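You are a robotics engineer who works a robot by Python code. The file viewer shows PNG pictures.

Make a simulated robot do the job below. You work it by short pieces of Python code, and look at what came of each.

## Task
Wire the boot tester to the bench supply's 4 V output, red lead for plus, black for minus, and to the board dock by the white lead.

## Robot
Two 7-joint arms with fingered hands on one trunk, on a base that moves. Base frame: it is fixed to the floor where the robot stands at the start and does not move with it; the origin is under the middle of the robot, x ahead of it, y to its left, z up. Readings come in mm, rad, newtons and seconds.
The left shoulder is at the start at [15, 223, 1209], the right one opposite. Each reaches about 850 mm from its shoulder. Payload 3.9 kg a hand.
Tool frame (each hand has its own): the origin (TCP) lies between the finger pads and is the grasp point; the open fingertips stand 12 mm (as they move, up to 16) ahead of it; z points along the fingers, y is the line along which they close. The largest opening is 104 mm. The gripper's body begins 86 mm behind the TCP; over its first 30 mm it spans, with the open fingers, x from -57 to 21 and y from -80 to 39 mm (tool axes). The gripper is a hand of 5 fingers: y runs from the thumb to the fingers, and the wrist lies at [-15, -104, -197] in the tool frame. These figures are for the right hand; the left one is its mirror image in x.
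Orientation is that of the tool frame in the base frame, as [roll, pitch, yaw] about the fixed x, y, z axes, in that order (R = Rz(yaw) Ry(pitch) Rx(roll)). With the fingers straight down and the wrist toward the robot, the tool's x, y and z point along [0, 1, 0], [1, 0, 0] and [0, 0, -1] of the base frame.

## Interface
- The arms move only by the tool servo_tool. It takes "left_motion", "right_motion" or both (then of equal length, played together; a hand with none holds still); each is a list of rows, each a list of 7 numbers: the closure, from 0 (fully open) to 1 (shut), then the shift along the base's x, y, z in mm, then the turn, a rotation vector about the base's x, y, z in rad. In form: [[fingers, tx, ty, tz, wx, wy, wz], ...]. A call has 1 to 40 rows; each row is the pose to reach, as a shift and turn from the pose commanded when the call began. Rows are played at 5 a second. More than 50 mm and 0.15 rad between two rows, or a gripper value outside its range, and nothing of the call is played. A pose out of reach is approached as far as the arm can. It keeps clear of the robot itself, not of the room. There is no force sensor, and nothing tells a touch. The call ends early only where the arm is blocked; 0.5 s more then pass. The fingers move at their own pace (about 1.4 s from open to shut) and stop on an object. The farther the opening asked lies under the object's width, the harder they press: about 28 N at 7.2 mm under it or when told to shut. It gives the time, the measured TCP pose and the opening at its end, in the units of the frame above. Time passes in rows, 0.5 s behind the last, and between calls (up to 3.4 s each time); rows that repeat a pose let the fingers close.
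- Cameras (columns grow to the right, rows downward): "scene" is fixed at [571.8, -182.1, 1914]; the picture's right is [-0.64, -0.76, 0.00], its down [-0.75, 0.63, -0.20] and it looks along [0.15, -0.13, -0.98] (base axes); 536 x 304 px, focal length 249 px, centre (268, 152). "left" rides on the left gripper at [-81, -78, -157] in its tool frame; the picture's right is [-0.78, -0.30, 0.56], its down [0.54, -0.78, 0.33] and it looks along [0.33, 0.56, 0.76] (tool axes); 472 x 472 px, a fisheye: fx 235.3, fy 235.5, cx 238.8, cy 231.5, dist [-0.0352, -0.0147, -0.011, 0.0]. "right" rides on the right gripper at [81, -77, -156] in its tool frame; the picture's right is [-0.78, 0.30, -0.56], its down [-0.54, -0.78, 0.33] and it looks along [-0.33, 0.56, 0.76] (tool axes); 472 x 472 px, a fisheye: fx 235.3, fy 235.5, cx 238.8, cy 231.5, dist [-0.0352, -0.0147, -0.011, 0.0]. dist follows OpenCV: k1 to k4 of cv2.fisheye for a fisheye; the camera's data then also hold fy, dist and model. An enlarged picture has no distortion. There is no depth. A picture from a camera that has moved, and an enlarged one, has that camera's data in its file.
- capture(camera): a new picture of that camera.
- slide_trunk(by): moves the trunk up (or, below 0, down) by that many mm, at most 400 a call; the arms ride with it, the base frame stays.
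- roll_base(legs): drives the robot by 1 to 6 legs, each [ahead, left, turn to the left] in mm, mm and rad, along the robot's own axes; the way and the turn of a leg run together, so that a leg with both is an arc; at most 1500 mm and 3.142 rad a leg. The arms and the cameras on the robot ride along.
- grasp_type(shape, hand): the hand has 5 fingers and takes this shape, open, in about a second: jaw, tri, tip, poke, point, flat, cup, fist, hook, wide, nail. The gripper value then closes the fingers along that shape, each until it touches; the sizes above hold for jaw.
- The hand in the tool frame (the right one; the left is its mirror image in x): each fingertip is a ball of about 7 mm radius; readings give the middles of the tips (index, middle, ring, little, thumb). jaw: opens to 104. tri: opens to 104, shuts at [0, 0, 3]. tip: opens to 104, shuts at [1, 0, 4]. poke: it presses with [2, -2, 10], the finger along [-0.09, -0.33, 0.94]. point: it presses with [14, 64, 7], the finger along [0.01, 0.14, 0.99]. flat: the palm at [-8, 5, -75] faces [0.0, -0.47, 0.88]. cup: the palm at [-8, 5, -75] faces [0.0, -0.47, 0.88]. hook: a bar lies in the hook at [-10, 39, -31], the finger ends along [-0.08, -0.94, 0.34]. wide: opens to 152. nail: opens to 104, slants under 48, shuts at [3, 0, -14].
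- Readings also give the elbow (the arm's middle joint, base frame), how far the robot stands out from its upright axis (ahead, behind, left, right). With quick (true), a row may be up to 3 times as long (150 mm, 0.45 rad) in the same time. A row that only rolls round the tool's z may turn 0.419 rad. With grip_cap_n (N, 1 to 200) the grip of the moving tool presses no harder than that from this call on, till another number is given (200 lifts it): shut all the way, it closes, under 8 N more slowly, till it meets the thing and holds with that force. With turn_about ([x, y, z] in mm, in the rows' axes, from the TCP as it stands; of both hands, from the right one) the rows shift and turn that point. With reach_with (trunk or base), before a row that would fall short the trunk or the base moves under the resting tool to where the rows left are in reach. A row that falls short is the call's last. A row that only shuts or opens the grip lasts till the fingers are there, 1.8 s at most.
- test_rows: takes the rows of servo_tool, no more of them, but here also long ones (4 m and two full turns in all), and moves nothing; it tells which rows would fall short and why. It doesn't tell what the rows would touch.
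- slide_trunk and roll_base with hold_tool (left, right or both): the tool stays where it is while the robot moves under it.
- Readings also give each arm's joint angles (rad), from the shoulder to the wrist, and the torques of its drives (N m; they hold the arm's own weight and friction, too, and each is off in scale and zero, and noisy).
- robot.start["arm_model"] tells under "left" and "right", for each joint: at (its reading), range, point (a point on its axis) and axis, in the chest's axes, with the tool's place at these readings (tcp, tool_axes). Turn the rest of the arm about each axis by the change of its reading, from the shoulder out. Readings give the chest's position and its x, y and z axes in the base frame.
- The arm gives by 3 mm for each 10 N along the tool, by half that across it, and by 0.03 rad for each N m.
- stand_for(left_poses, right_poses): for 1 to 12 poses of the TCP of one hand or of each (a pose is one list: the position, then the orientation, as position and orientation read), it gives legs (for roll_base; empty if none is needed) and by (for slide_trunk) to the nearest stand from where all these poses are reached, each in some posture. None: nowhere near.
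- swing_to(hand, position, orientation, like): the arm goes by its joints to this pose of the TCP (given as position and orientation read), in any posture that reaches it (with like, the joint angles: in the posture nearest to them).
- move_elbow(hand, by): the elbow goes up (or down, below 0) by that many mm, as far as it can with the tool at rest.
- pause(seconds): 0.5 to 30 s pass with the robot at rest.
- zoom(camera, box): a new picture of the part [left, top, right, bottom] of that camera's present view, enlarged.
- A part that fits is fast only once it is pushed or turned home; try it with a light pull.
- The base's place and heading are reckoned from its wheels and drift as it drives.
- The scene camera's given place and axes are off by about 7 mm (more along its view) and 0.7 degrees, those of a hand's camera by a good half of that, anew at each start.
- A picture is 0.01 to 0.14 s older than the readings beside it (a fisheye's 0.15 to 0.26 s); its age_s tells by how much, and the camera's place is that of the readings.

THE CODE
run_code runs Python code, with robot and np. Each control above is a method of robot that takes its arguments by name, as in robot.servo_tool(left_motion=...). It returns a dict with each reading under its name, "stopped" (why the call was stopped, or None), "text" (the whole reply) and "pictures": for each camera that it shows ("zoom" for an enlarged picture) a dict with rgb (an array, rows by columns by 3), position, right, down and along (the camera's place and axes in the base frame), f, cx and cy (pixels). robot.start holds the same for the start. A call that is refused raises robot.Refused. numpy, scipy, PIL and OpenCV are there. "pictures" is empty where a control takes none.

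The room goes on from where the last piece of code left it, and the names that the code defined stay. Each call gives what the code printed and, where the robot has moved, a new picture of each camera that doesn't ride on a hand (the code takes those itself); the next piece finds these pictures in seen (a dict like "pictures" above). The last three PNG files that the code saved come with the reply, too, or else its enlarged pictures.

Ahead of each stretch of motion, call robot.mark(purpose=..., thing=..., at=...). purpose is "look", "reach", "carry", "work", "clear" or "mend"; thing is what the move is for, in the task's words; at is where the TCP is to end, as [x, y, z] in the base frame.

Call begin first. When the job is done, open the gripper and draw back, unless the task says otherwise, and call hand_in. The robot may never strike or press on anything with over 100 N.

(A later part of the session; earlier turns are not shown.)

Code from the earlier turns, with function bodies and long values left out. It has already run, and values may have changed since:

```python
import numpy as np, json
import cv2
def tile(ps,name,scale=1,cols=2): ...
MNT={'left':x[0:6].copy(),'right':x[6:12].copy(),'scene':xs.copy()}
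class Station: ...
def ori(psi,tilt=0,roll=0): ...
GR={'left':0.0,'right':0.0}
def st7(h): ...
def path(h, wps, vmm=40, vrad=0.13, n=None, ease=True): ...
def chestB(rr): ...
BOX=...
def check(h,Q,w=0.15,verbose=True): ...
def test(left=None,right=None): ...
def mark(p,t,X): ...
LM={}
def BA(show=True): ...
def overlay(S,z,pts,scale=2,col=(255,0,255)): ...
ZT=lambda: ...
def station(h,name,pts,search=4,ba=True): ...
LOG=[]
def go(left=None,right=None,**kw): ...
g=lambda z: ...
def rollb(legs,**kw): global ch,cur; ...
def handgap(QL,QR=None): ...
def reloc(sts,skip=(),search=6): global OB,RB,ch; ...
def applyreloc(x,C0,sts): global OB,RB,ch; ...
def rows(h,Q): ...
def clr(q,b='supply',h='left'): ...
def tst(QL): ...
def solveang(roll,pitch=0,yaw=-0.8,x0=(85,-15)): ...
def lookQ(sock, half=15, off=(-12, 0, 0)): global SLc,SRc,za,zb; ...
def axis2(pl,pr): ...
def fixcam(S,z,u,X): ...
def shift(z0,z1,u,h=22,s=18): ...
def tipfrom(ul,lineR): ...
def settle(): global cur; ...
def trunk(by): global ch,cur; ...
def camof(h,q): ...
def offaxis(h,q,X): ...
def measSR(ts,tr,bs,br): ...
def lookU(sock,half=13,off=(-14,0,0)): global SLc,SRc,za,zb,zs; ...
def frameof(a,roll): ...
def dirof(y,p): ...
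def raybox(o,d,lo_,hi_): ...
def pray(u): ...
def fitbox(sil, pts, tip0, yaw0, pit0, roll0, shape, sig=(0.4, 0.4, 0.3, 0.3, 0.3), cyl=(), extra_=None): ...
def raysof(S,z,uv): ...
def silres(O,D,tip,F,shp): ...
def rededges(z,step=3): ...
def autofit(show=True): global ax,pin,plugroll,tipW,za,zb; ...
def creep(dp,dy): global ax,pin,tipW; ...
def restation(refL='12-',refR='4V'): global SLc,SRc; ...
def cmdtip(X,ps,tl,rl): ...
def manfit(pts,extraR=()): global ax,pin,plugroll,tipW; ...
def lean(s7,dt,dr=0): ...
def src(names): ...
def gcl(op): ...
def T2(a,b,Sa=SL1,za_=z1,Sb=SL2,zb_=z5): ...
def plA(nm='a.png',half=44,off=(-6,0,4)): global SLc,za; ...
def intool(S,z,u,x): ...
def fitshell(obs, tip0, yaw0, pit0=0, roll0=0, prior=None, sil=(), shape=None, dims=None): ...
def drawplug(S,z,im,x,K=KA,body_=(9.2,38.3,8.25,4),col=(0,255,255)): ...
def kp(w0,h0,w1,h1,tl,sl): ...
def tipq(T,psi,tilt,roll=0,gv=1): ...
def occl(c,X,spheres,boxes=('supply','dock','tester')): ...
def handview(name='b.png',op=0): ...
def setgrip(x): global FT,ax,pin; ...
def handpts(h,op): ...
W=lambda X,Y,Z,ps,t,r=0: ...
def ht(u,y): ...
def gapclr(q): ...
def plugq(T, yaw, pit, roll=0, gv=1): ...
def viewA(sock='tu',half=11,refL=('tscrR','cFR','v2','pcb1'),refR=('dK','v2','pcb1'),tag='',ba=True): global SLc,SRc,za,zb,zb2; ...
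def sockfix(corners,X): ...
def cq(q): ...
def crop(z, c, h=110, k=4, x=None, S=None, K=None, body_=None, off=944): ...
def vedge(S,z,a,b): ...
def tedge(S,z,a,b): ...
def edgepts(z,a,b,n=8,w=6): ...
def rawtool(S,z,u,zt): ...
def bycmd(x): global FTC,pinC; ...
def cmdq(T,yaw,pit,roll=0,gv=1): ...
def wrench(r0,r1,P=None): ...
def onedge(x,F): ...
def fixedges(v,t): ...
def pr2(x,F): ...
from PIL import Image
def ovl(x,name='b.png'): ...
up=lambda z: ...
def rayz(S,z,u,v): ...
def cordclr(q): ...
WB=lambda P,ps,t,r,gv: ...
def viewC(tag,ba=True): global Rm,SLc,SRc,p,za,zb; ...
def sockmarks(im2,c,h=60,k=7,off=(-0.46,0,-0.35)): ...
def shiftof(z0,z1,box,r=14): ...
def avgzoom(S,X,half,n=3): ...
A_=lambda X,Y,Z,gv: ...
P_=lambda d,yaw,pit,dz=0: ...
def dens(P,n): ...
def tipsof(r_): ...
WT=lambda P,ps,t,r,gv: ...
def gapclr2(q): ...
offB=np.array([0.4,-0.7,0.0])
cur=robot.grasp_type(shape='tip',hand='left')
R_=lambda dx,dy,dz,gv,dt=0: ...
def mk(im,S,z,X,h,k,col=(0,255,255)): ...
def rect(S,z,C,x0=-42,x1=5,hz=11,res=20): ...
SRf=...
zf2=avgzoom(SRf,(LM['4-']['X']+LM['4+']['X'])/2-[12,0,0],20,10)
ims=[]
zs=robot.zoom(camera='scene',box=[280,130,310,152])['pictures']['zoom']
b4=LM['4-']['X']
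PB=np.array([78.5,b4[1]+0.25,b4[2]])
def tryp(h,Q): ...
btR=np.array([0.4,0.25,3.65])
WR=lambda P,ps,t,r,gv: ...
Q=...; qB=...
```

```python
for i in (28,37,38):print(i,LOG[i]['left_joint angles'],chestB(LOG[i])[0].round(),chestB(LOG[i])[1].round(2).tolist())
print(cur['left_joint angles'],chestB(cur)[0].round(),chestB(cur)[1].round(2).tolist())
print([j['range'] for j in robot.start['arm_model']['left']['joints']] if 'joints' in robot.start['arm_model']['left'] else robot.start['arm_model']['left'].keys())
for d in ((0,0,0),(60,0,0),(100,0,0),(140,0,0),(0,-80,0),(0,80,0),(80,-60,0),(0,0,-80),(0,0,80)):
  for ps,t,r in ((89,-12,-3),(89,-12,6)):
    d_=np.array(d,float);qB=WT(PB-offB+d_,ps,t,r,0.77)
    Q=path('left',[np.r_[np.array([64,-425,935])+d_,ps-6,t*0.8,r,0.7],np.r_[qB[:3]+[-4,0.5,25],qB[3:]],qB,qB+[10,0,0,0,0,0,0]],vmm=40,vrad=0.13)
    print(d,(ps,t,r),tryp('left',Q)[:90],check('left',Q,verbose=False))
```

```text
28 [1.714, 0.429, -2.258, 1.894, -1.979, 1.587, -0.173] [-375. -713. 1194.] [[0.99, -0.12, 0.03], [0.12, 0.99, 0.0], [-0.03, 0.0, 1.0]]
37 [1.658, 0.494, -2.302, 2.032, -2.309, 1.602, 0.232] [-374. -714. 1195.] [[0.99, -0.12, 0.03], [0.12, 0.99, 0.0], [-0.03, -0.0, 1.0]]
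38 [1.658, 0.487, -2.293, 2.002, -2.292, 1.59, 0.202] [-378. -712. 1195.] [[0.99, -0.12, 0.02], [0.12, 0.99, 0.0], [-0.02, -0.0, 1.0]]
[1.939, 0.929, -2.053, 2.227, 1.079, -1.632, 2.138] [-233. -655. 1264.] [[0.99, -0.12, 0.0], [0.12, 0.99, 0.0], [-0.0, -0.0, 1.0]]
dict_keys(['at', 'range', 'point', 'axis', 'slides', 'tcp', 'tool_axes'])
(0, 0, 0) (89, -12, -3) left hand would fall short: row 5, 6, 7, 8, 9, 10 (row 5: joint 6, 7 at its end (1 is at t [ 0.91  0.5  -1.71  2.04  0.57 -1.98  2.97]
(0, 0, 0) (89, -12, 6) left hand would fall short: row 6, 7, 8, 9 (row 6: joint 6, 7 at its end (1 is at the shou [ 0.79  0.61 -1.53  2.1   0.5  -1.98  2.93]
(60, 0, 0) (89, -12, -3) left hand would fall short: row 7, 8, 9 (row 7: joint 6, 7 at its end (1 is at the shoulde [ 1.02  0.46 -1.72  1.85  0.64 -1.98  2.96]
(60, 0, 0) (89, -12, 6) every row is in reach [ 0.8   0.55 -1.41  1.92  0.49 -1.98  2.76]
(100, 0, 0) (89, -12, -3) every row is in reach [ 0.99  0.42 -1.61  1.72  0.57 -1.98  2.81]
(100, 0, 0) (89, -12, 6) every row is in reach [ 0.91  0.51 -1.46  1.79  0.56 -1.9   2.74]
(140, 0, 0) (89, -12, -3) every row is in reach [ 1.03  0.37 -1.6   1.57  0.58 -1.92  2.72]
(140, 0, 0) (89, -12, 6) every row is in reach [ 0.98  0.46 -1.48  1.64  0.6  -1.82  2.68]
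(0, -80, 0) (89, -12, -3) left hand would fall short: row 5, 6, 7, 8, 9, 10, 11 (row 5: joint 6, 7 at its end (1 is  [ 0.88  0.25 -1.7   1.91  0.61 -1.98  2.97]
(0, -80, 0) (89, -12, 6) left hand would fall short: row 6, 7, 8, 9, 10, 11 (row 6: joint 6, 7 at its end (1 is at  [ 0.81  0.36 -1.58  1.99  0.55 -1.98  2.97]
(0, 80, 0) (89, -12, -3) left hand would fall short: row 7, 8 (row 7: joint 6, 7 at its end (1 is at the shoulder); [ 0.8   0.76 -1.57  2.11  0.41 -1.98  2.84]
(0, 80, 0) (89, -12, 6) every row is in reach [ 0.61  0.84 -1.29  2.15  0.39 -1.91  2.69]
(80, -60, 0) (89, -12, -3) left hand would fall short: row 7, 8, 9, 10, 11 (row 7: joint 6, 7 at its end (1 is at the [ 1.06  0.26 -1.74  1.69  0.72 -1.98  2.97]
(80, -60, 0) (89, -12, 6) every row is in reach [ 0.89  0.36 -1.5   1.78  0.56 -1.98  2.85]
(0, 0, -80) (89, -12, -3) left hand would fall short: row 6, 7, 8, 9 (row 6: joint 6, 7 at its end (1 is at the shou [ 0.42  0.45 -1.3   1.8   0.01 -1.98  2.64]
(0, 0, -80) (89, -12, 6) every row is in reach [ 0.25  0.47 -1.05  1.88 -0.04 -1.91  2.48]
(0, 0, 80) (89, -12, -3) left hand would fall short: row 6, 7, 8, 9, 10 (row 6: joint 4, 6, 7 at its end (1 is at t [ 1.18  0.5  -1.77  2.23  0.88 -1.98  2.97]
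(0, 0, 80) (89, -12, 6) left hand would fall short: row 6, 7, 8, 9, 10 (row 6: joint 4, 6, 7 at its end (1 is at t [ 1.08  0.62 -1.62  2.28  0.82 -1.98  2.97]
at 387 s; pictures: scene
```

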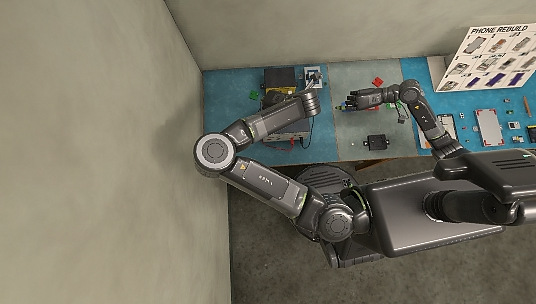

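```python
mark('reach','black plug at the supply',PB)
rollb([[-140,0,0]],hold_tool='right')
print(cur['stopped'])
S1=Station('left',cur,'Lg1');S1.cover([LM[k]['X'] for k in ('4V','4+','4-','12+','12-','v3','v4','v1')])
S2=Station('right',cur,'Rg1');S2.cover([LM[k]['X'] for k in ('v1','v2','v4','tB','cFL','dK','pcb1','blue')])
import inspect;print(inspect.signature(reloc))
res=reloc([S1,S2]);print(res)
l=robot.capture(camera='left')['pictures']['left'];r=robot.capture(camera='right')['pictures']['right'];tile([up(l),up(r)],'a.png',1)
```

```text
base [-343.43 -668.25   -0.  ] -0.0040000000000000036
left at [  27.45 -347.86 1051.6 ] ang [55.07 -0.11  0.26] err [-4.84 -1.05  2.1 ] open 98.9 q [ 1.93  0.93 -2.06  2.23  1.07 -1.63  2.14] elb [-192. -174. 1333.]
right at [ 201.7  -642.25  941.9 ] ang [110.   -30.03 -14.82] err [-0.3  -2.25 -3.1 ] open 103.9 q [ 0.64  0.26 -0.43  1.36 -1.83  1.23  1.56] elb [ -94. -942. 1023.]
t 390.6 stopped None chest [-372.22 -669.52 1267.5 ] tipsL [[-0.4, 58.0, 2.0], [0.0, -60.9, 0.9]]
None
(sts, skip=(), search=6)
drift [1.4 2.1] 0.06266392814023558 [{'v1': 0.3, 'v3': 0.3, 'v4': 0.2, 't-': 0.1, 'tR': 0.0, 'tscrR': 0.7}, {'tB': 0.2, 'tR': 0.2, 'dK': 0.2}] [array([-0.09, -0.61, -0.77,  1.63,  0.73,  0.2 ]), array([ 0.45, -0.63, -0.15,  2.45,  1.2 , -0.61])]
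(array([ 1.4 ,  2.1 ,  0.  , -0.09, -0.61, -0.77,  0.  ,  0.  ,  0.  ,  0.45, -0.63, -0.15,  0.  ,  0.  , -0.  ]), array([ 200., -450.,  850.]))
at 391 s; pictures: scene, a.png
```

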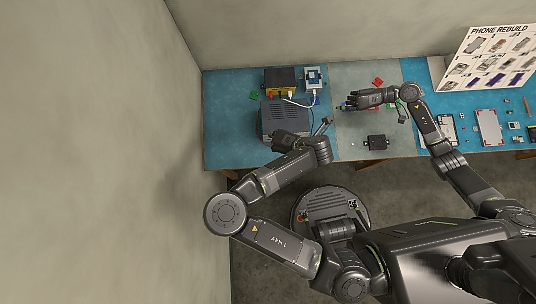

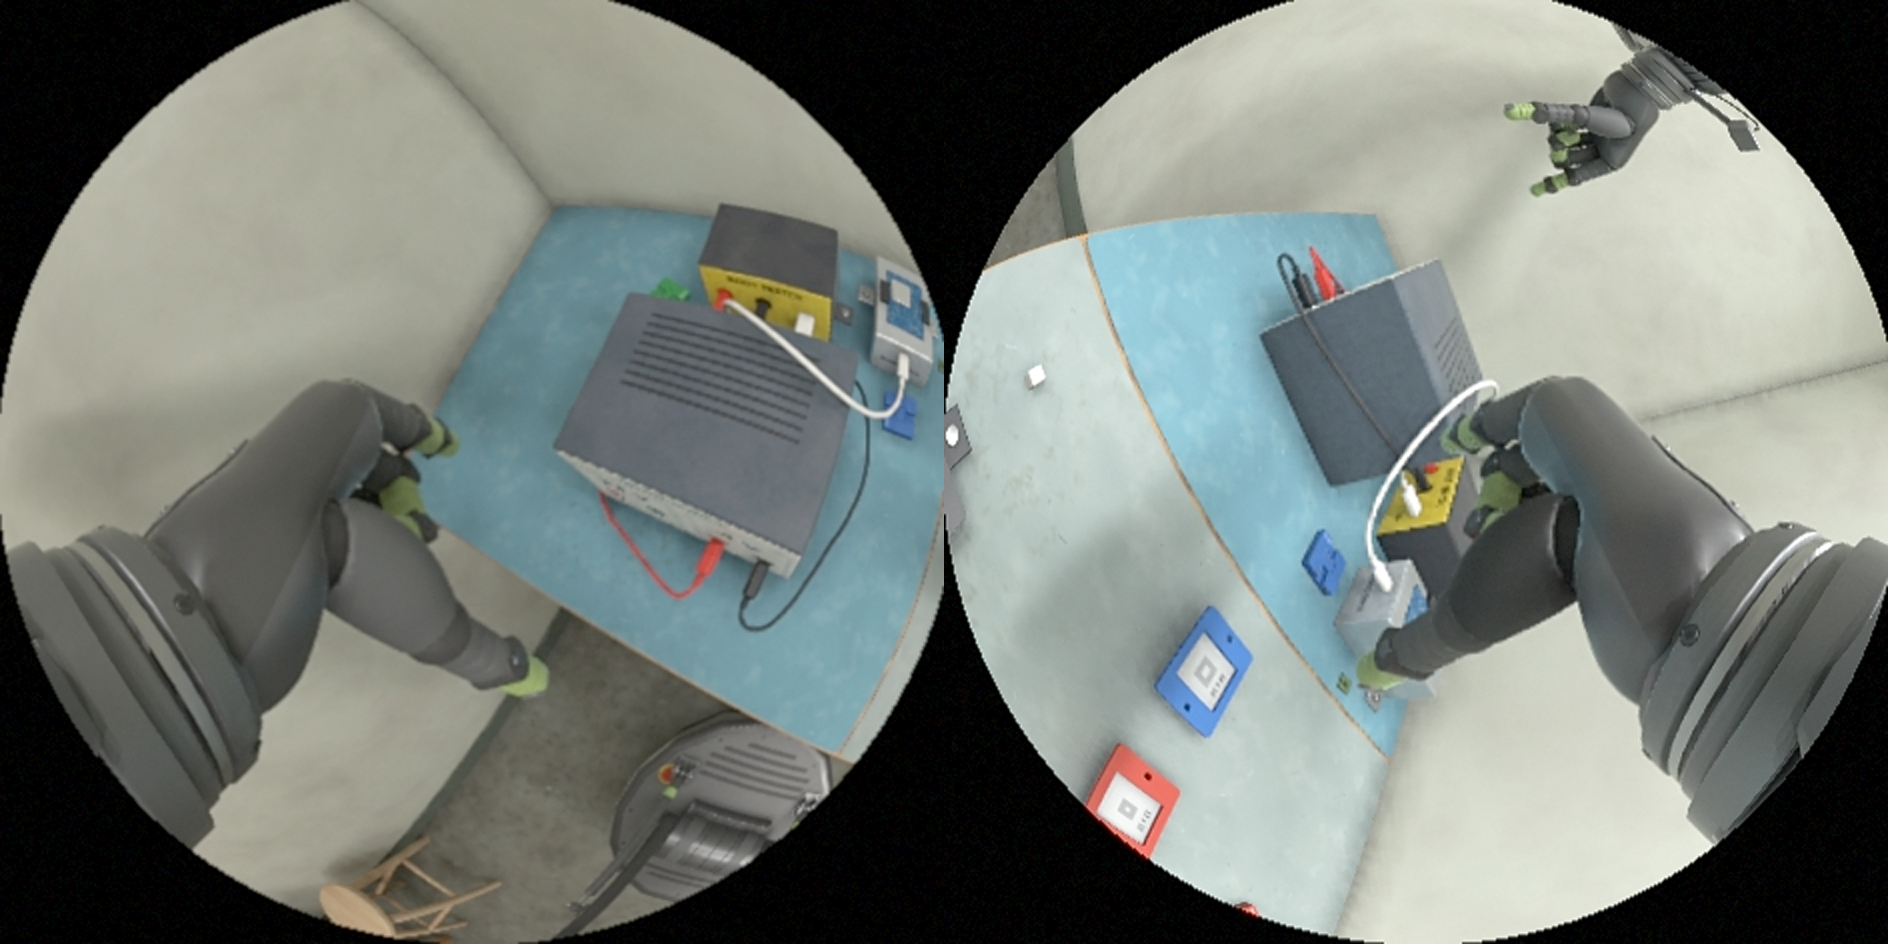

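```python
applyreloc(res[0],res[1],[S1,S2])
qB=WT(PB-offB,89.5,-14,-5,0.77);qH=qB+[-2,0,22,0,0,0,0]
Q=path('left',[[45,-405,965,75,-8,-3,0.45],np.r_[qH[:3]+[-8,3,25],87.5,-13,-5,0.72],qH],vmm=40,vrad=0.13);Q=np.r_[Q,Q[-1:],Q[-1:]]
print([clr(q) for q in Q]);check('left',Q);handgap(Q)
t=tryp('left',np.r_[Q,[qB,qB+[10,0,0,0,0,0,0]]]);print(t)
if t.startswith('every'):
    mark('reach','black plug at the supply',qB);rr=go(left=Q)
    SLc=station('left','Lg2',['4V','4+','4-','v3','v4','v2'],4,False);SRc=station('right','Rg2',['v1','tB','dK','cFL'],4,False);BA(False)
    p,Rm=SLc.tool;print(SLc.n*[1,1,1,1e3,1e3,1e3],SRc.n*[1,1,1,1e3,1e3,1e3])
    za=SLc.zoom(PB+[0,0,8],45,False);zb=avgzoom(SRc,PB+[0,10,10],30)
    tl=np.array(cur['left_fingertips'])[[0,4]];Pb=p+SLc.n[:3]+tl@Rm.T;print(Pb)
    b4=LM['4-']['X'];pts=[list(Pb[0])+[7],list(Pb[1])+[7.8],list(b4+[-30.8,0.4,0])+[2.75],list(b4+[-39,0.5,0])+[2.75],list(b4)+[2]]
    zb_=dict(zb);zb_['rgb']=np.clip(zb['rgb'],0,255).astype(np.uint8)
    tile([overlay(SLc,{**za,'rgb':g(za)},pts),overlay(SRc,zb_,pts)],'a.png',1)
```

```text
['112 itip  ', ' 99 itip  ', ' 82 itip  ', ' 64 itip  ', ' 46 itip  ', ' 34 itip  ', ' 27 itip  ', ' 21 itip  ', ' 18 itip  ', ' 18 itip  ', ' 18 itip  ']
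left 11 rows ikerr 11.1 q [ 1.01  0.42 -1.57  1.69  0.53 -1.98  2.75] elbow [-115. -294. 1104.] {'table': (56, 'ttip', 10), 'supply': (18, 'itip', 8), 'redS': (17, 'itip', 8)}
handgap (70, 'cam', 'iPIP', 10)
every row is in reach
left at [  69.76 -444.75  868.9 ] ang [ 89.63 -14.09  -4.81] err [-5.06 -1.93  2.43] open 22.0 q [ 1.32  0.38 -1.97  1.73  0.87 -1.82  3.02] elb [ -76. -303. 1177.]
right at [ 202.39 -640.09  942.1 ] ang [110.05 -29.99 -14.93] err [-1.22 -2.19 -2.9 ] open 103.9 q [ 0.64  0.26 -0.43  1.37 -1.83  1.23  1.57] elb [ -94. -939. 1018.]
t 393.3 stopped None chest [-369.06 -669.41 1265.7 ] tipsL [[0.0, 18.0, 4.2], [0.2, -19.7, 1.9]]
tau [19.26, 1.78, 5.14, -0.2, -0.34, -0.89, -0.11]
Lg2 matched ['v3', 'v4', 'tB', 'tR', 'cFL']
Rg2 matched ['v1', 'v3', 'v4', 'blue', 'pcb1', 'tB', 'tR', 'dK']
Traceback (most recent call last):
  File "code24", line 35, in BA
    so=least_squares(f,x0,x_scale='jac',max_nfev=25);x=so.x
  File "code26", line 20, in least_squares
    return _ls(lambda x:np.r_[f(x),extra(x,sts,['left','right','scene'])],x0,**kw)
  File "code26", line 20, in <lambda>
    return _ls(lambda x:np.r_[f(x),extra(x,sts,['left','right','scene'])],x0,**kw)
                              ~^^^
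  File "code24", line 25, in f
    r.append(x[0:6]/[2.5,2.5,2.5,.005,.005,.005]);r.append(x[6:12]/[2.5,2.5,2.5,.005,.005,.005]);r.append((x[12:18]-xs)/[15,15,8,.012,.012,.015])
                                                                                                           ~~~~~~~~^~~
ValueError: operands could not be broadcast together with shapes (6,) (820,)
at 393 s; pictures: scene, 1697_zoom.png, 1698_zoom.png, 1699_zoom.png
```

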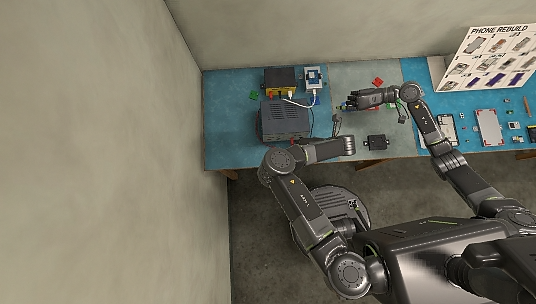

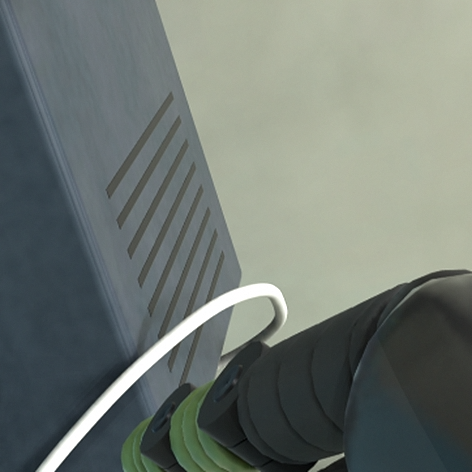

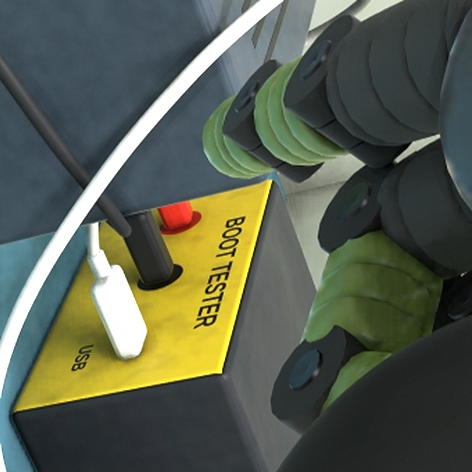

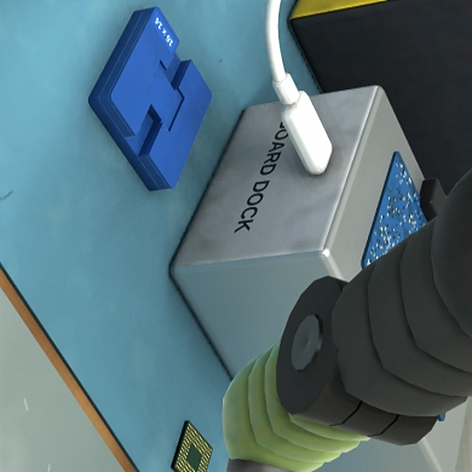

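```python
xs=MNT['scene'].copy();BA(False)
p,Rm=SLc.tool;print(SLc.n*[1,1,1,1e3,1e3,1e3],SRc.n*[1,1,1,1e3,1e3,1e3])
za=SLc.zoom(PB+[0,0,8],45,False);zb=avgzoom(SRc,PB+[0,10,10],30)
tl=np.array(cur['left_fingertips'])[[0,4]];Pb=p+SLc.n[:3]+tl@Rm.T;print(Pb)
b4=LM['4-']['X'];pts=[list(Pb[0])+[7],list(Pb[1])+[7.8],list(b4+[-30.8,0.4,0])+[2.75],list(b4+[-39,0.5,0])+[2.75],list(b4)+[2]]
u8=lambda z:{**z,'rgb':g({'rgb':np.clip(z['rgb'],0,255)})}
tile([overlay(SLc,u8(za),pts),overlay(SRc,u8(zb),pts)],'a.png',1);print(b4)
```

```text
[-0.06  1.04  0.46 -1.   -1.14  1.15] [ 0.14  0.1  -1.04 -0.03  0.23 -0.44]
[[  70.84 -425.44  866.81]
 [  69.84 -463.19  865.83]]
[ 100.32 -443.19  841.1 ]
at 393 s; pictures: a.png
```

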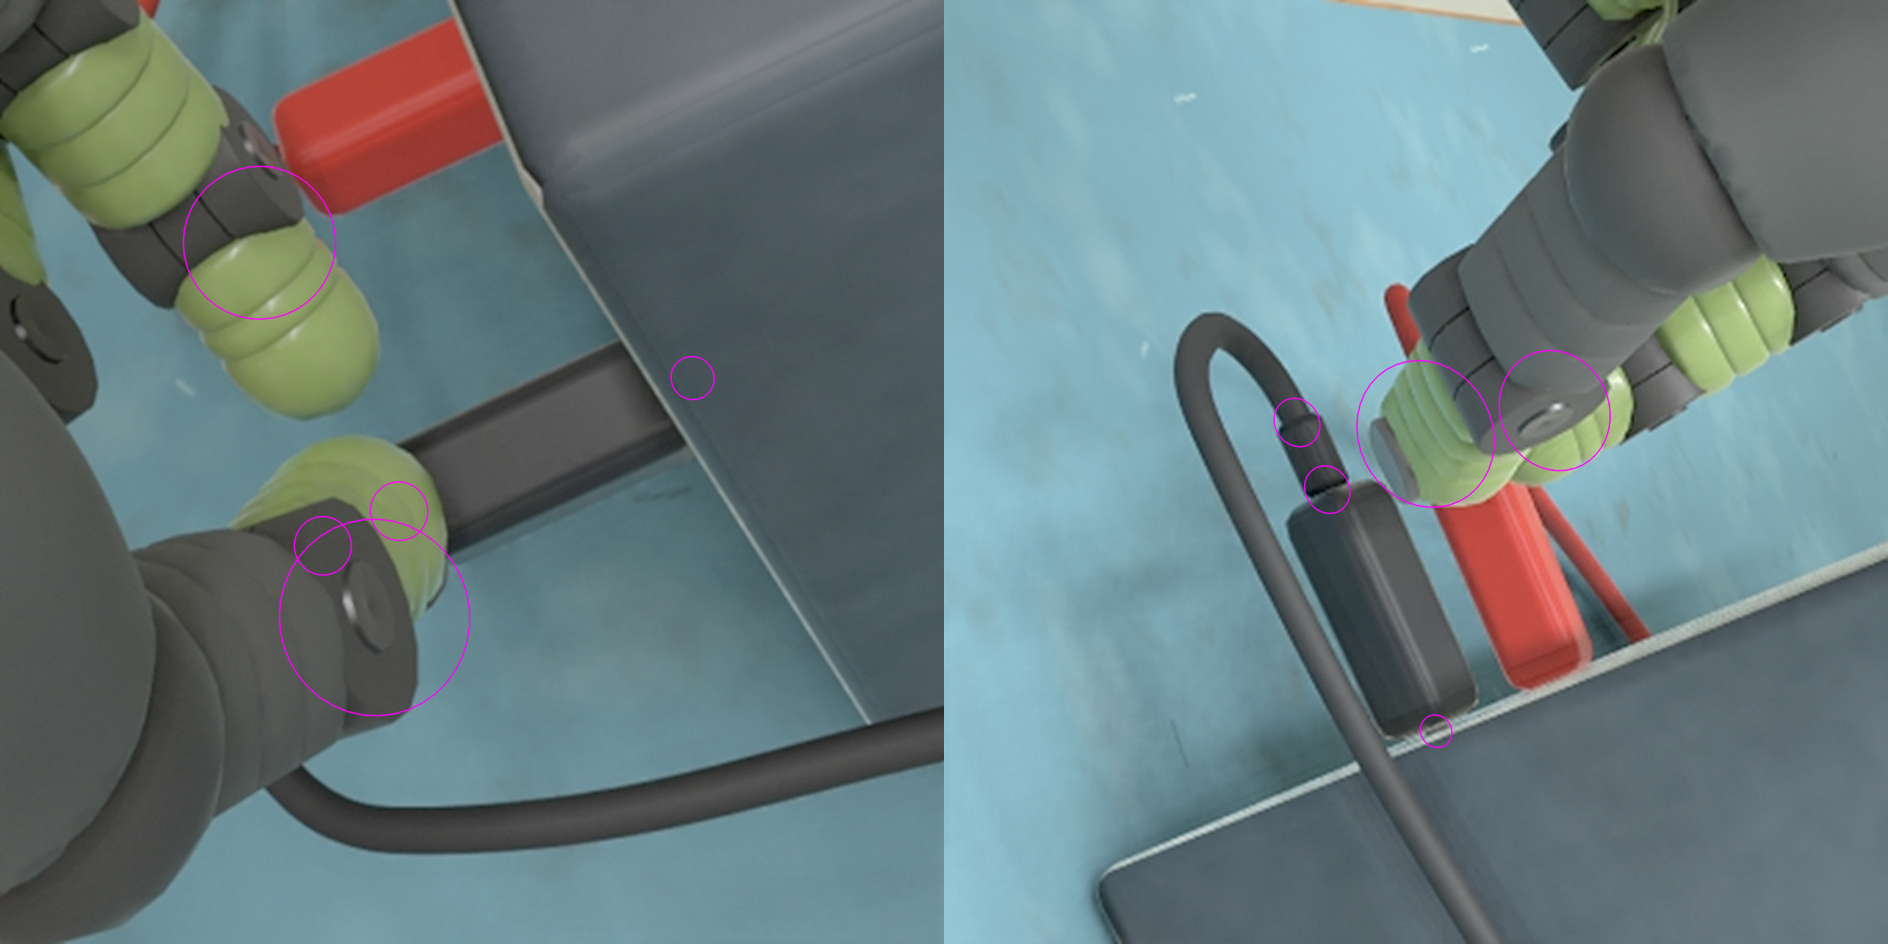

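```python
c_=robot.capture(camera='left');print(c_['text'][:900])
l=c_['pictures']['left'];z=robot.zoom(camera='left',box=[170,200,330,360])['pictures']['zoom'];tile([up(l),up(z)],'a.png',1)
print(np.array(rows('left',Q))[:,0],Q[:,6],GR)
```

```text
taken
[0.05 0.15 0.27 0.38 0.5  0.61 0.7  0.75 0.77 0.77 0.77] [0.05 0.15 0.27 0.38 0.5  0.61 0.7  0.75 0.77 0.77 0.77] {'left': 0.77, 'right': 0.0}
at 393 s; pictures: a.png
```

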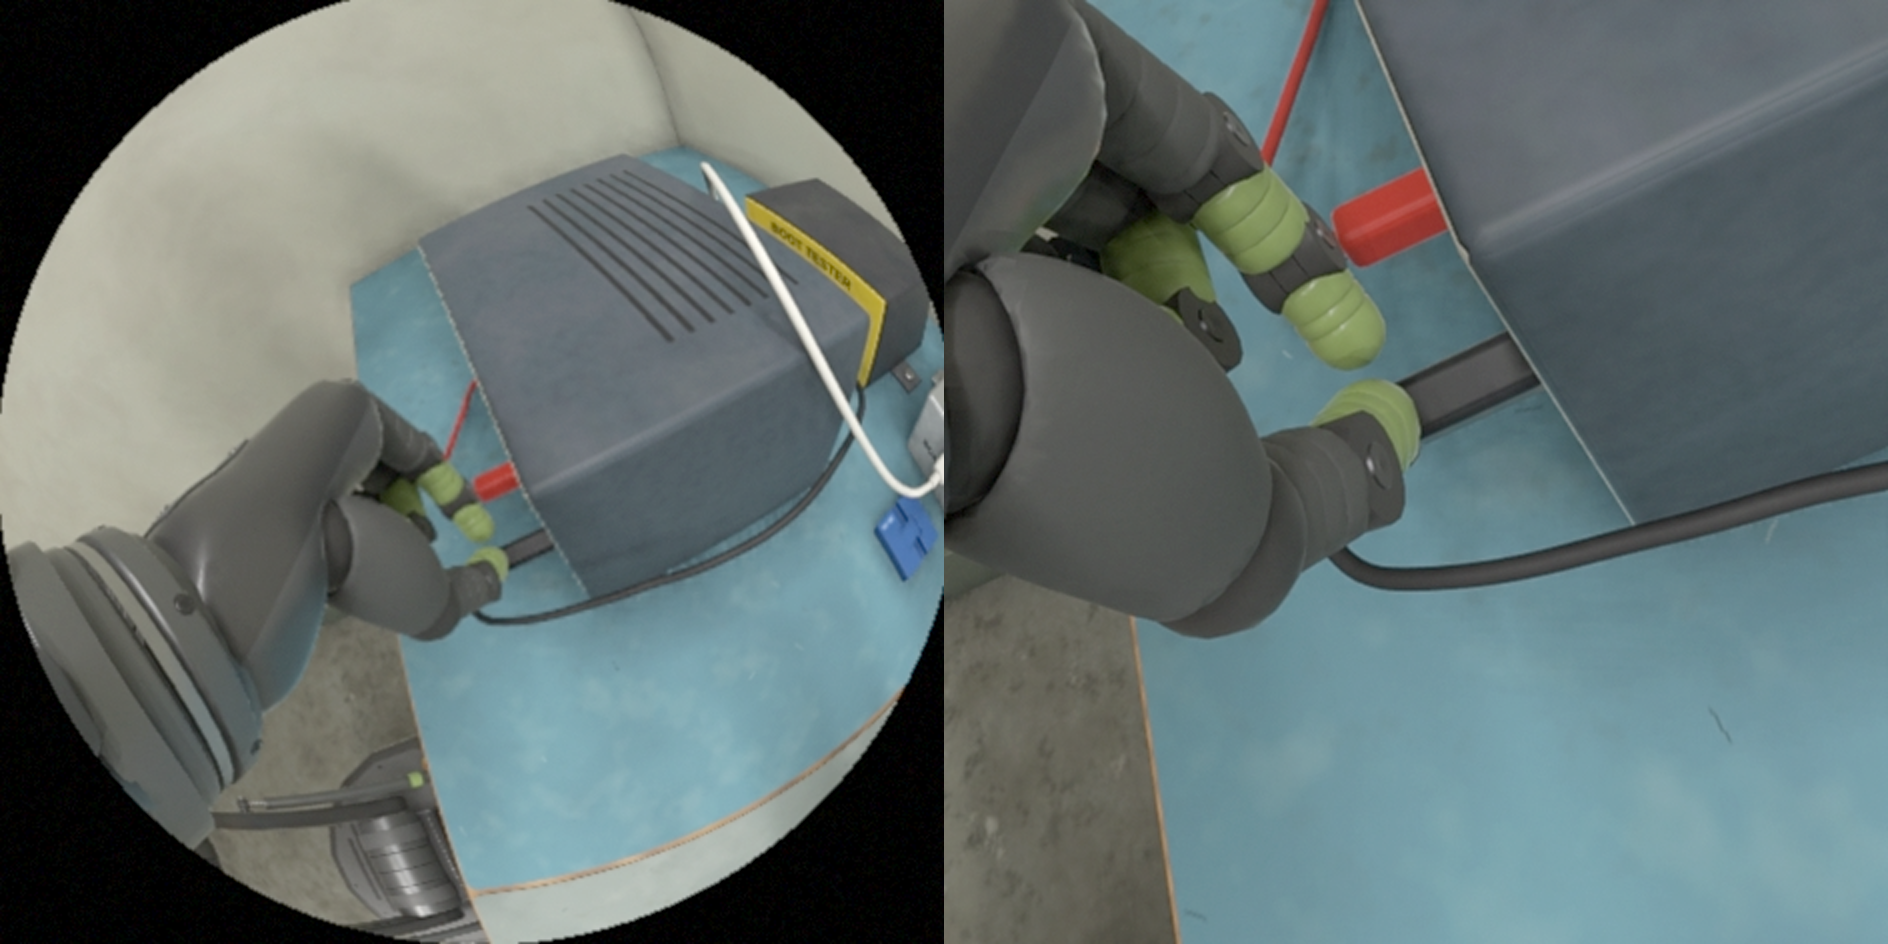

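```python
settle()
l=robot.capture(camera='left')['pictures']['left'];z=robot.zoom(camera='left',box=[170,200,330,360])['pictures']['zoom'];tile([up(l),up(z)],'a.png',1)
```

```text
settled [  69.84 -444.69  869.1 ] [-4.98 -1.87  2.63] 23.7 [[-0.2, 19.3, 4.8], [-0.2, -19.7, 2.8]] [19.28, 1.7, 5.04, -0.56, -0.35, -0.89, -0.11]
at 394 s; pictures: scene, a.png
```

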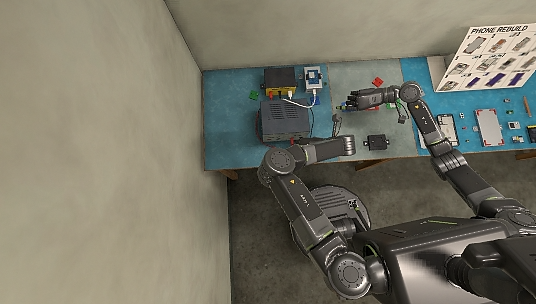

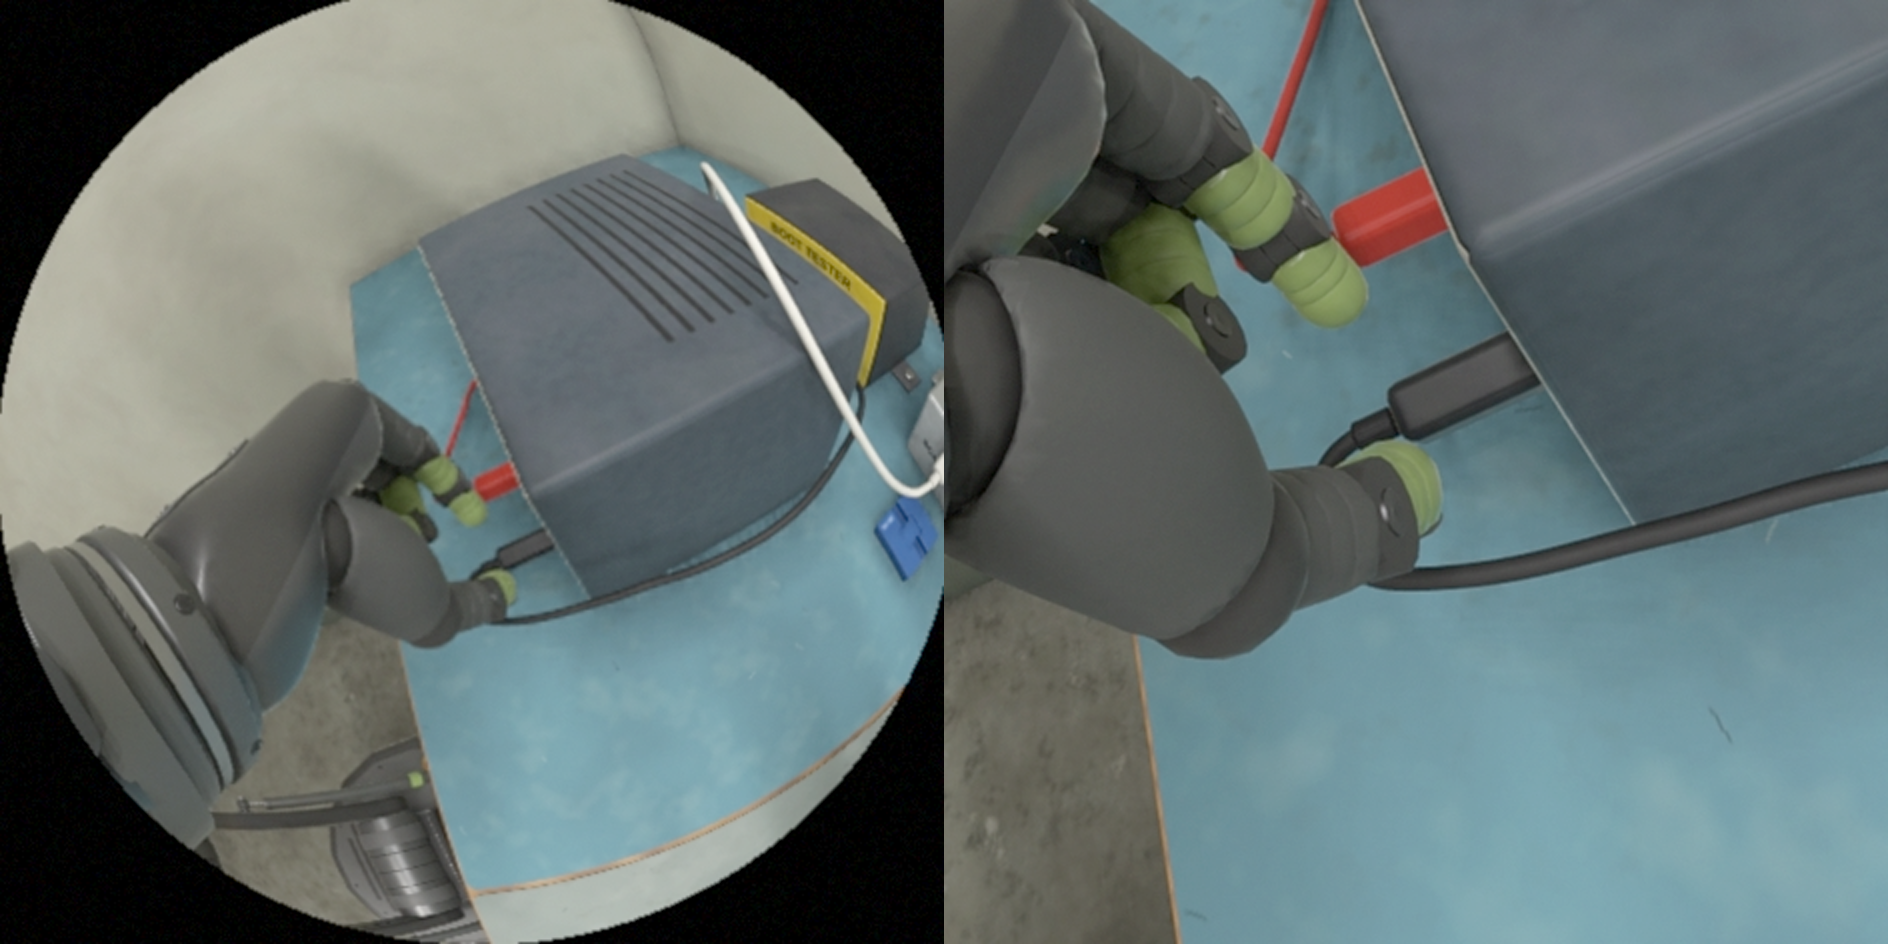

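```python
q1=st7('left').copy()
R_=lambda dx,dy,dz,gv:np.r_[q1[:3]+[dx,dy,dz],q1[3:6],gv]
Q=np.array([R_(3,1,-5,0.77),R_(6.5,1.6,-14,0.77),R_(8,1.7,-22,0.77),R_(8.2,1.7,-25,0.77),R_(8.2,1.7,-25,0.77),R_(8.2,1.7,-25,1),R_(8.2,1.7,-25,1),R_(8.2,1.7,-25,1)])
t=tryp('left',np.r_[Q,[R_(19,1.7,-25,1)]]);print(t)
if t.startswith('every'):
    base=cur;mark('reach','black plug at the supply',Q[-1]);rr=go(left=Q,grip_cap_n=28);print(wrench(base,LOG[-1],np.array([0,0,3.])))
    def viewB(tag):
        global SLc,SRc,za,zb,zgap,p,Rm
        SLc=station('left','L'+tag,['v3','v4','tB'],4,False);SRc=station('right','R'+tag,['v1','tB','dK'],4,False);BA(False)
        p,Rm=SLc.tool;tl=np.array(cur['left_fingertips'])[[0,4]];Pb=p+SLc.n[:3]+tl@Rm.T;print(Pb)
        za=SLc.zoom(PB,40,False);zb=avgzoom(SRc,PB+[5,10,0],24,4)
        tile([up(za),up(zb)],'a.png',1)
        ims=[np.clip(255*(np.clip(rect(SRc,zb,LM[k]['X'],-10,5,9,50),0,255)/255)**0.7,0,255).astype(np.uint8) for k in ('4+','4-')]
        for im in ims:
            for xx in range(-10,5,1):cv2.line(im,((xx+10)*50,0),((xx+10)*50,12),(0,255,255),1)
        tile(ims,'c.png',1,2)
    viewB('g3')
```

```text
every row is in reach
left at [  78.54 -441.48  843.2 ] ang [ 89.71 -14.09  -4.92] err [-4.49 -0.36  1.73] open 6.1 q [ 1.27  0.36 -1.98  1.64  0.83 -1.77  3.  ] elb [ -75. -307. 1166.]
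right at [ 202.39 -640.09  942.1 ] ang [110.14 -30.13 -15.11] err [-1.22 -2.19 -2.9 ] open 103.9 q [ 0.64  0.26 -0.43  1.37 -1.83  1.23  1.57] elb [ -94. -939. 1018.]
t 396.9 stopped None chest [-368.92 -669.43 1265.7 ] tipsL [[-0.7, 10.1, 4.3], [0.2, -10.1, 2.2]]
tau [19.31, 1.68, 4.84, -0.54, -0.38, -0.89, -0.06]
(array([-0.2, -0.1,  0.1]), array([ 0.01, -0.09, -0.18,  0.1 , -0.  ,  0.  ,  0.04]))
Lg3 matched ['v3', 'v4']
Rg3 matched ['v1', 'v3', 'v4', 'pcb1', 'tB', 'tR', 'dK']
[[  79.52 -430.64  840.15]
 [  78.03 -450.92  840.23]]
at 397 s; pictures: scene, a.png, c.png
```

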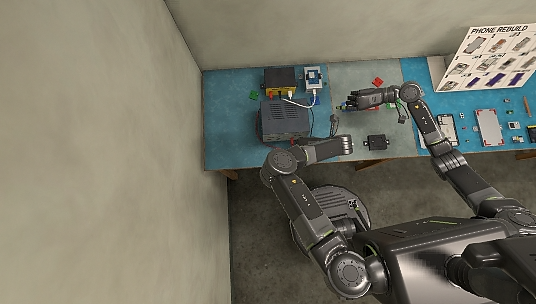

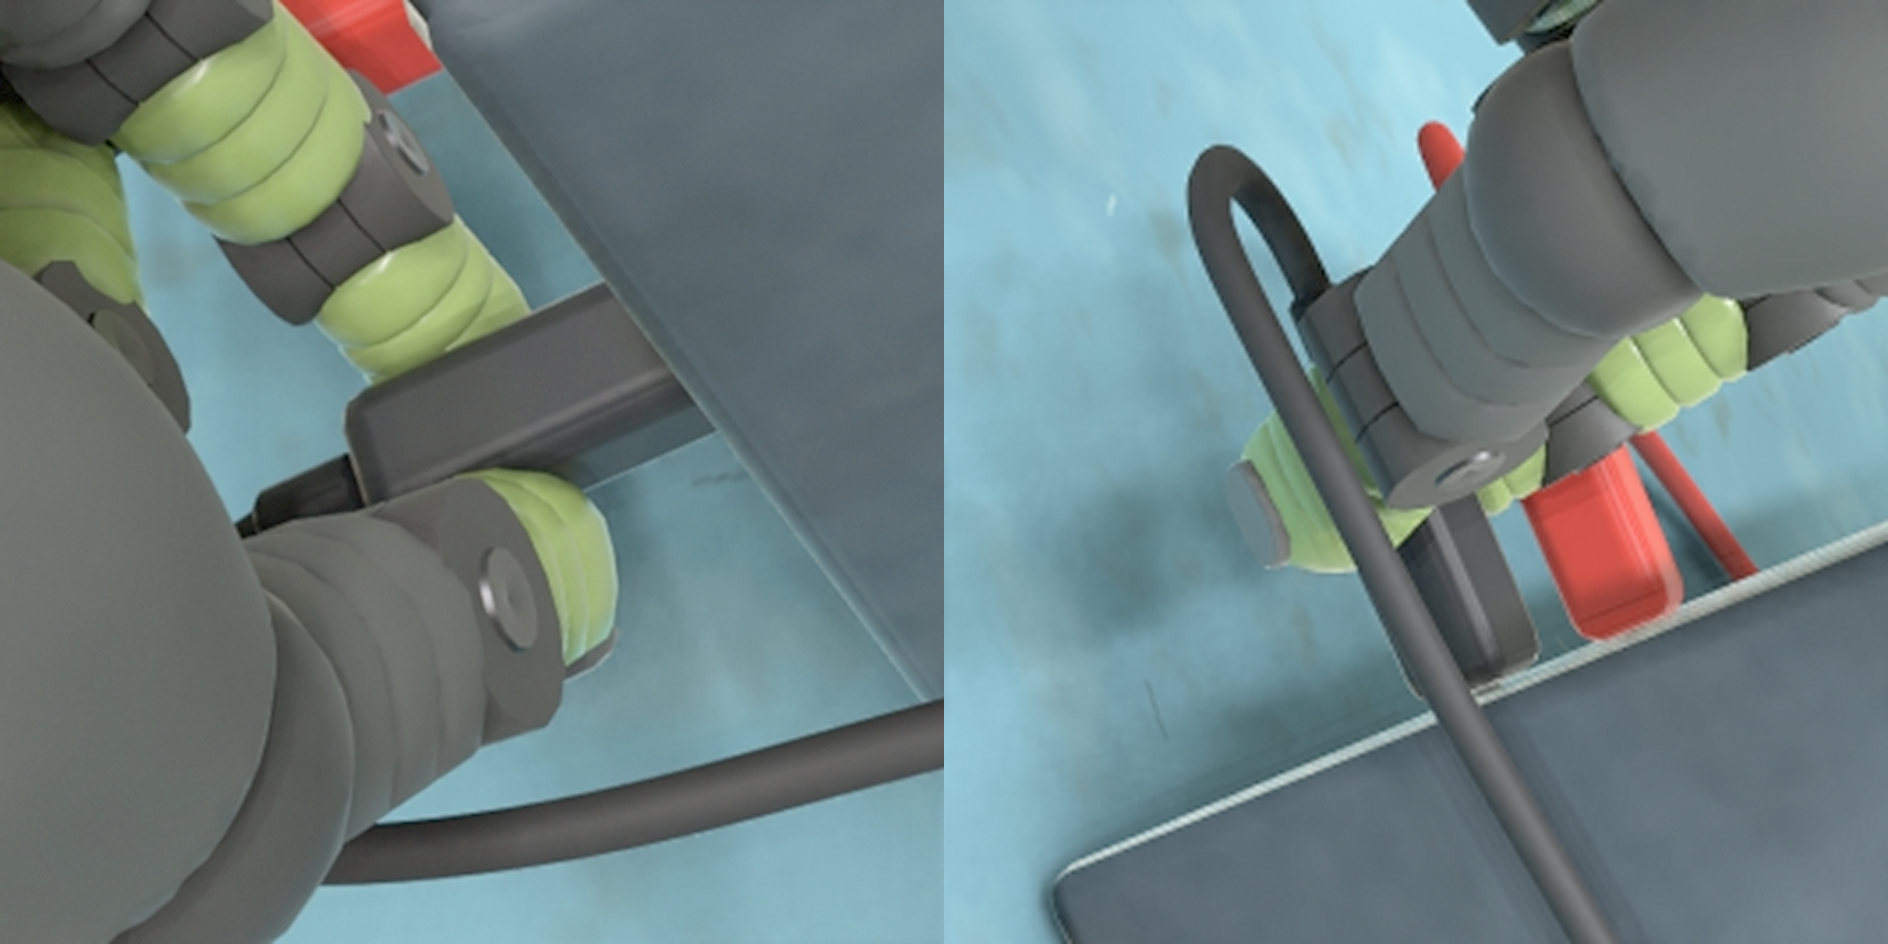

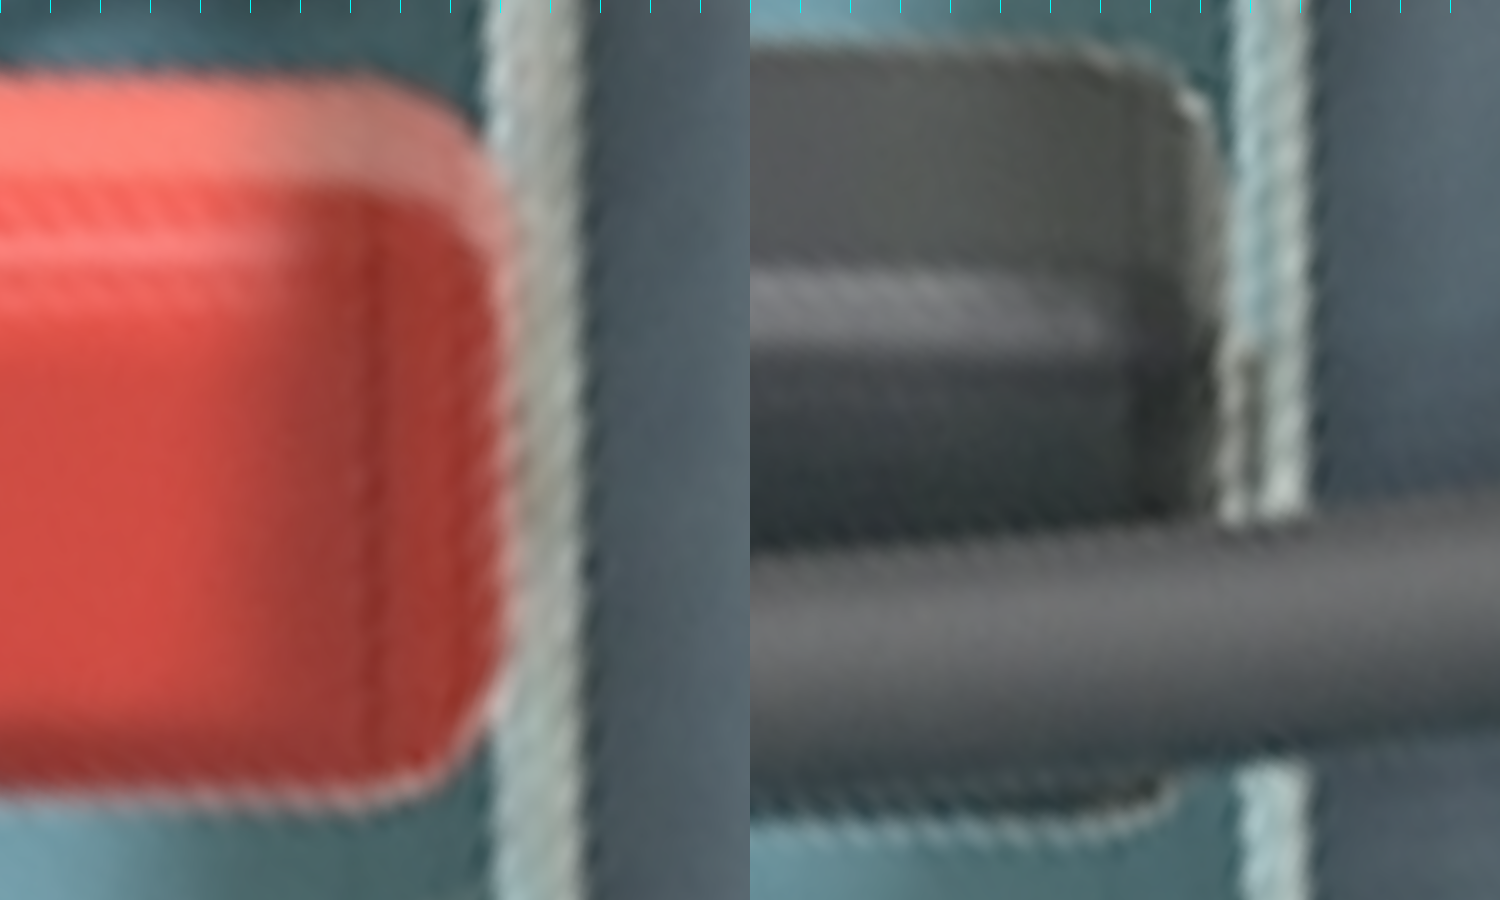

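```python
q1=st7('left').copy();base=LOG[-1]
R_=lambda dx,dy,dz,gv:np.r_[q1[:3]+[dx,dy,dz],q1[3:6],gv]
Q=np.array([R_(1.5,0,0,1),R_(4,-0.1,0,1),R_(6.5,-0.2,0.1,1),R_(8.5,-0.3,0.2,1),R_(8.5,-0.3,0.2,1),R_(8.5,-0.3,0.2,1)])
mark('work','press the black plug home at the supply',Q[-1]);rr=go(left=Q,grip_cap_n=28);print(wrench(base,LOG[-1],np.array([0,0,3.])))
viewB('g4')
```

```text
left at [  79.11 -442.93  843.5 ] ang [ 89.74 -13.57  -4.99] err [-12.41  -1.5    1.83] open 5.9 q [ 1.27  0.35 -1.97  1.61  0.84 -1.77  2.97] elb [ -78. -315. 1164.]
right at [ 202.03 -639.6   943.4 ] ang [110.14 -30.13 -15.11] err [-1.58 -1.71 -1.6 ] open 103.9 q [ 0.64  0.26 -0.43  1.36 -1.83  1.23  1.57] elb [ -91. -937. 1020.]
t 398.2 stopped None chest [-372.6  -668.67 1264.3 ] tipsL [[-0.8, 10.9, 4.3], [1.9, -9.0, 1.8]]
tau [25.96, 0.43, 7.51, -2.09, -3.61, -0.04, 0.29]
(array([-14. ,   1.8,  -2.9]), array([-0.41, -0.  , -1.03,  0.9 , -0.11, -0.02, -0.2 ]))
Lg4 matched ['v3', 'v4']
Rg4 matched ['blue', 'pcb1', 'tB', 'tR', 'dK']
[[  80.87 -431.47  840.62]
 [  77.57 -451.43  840.68]]
at 398 s; pictures: scene, a.png, c.png
```

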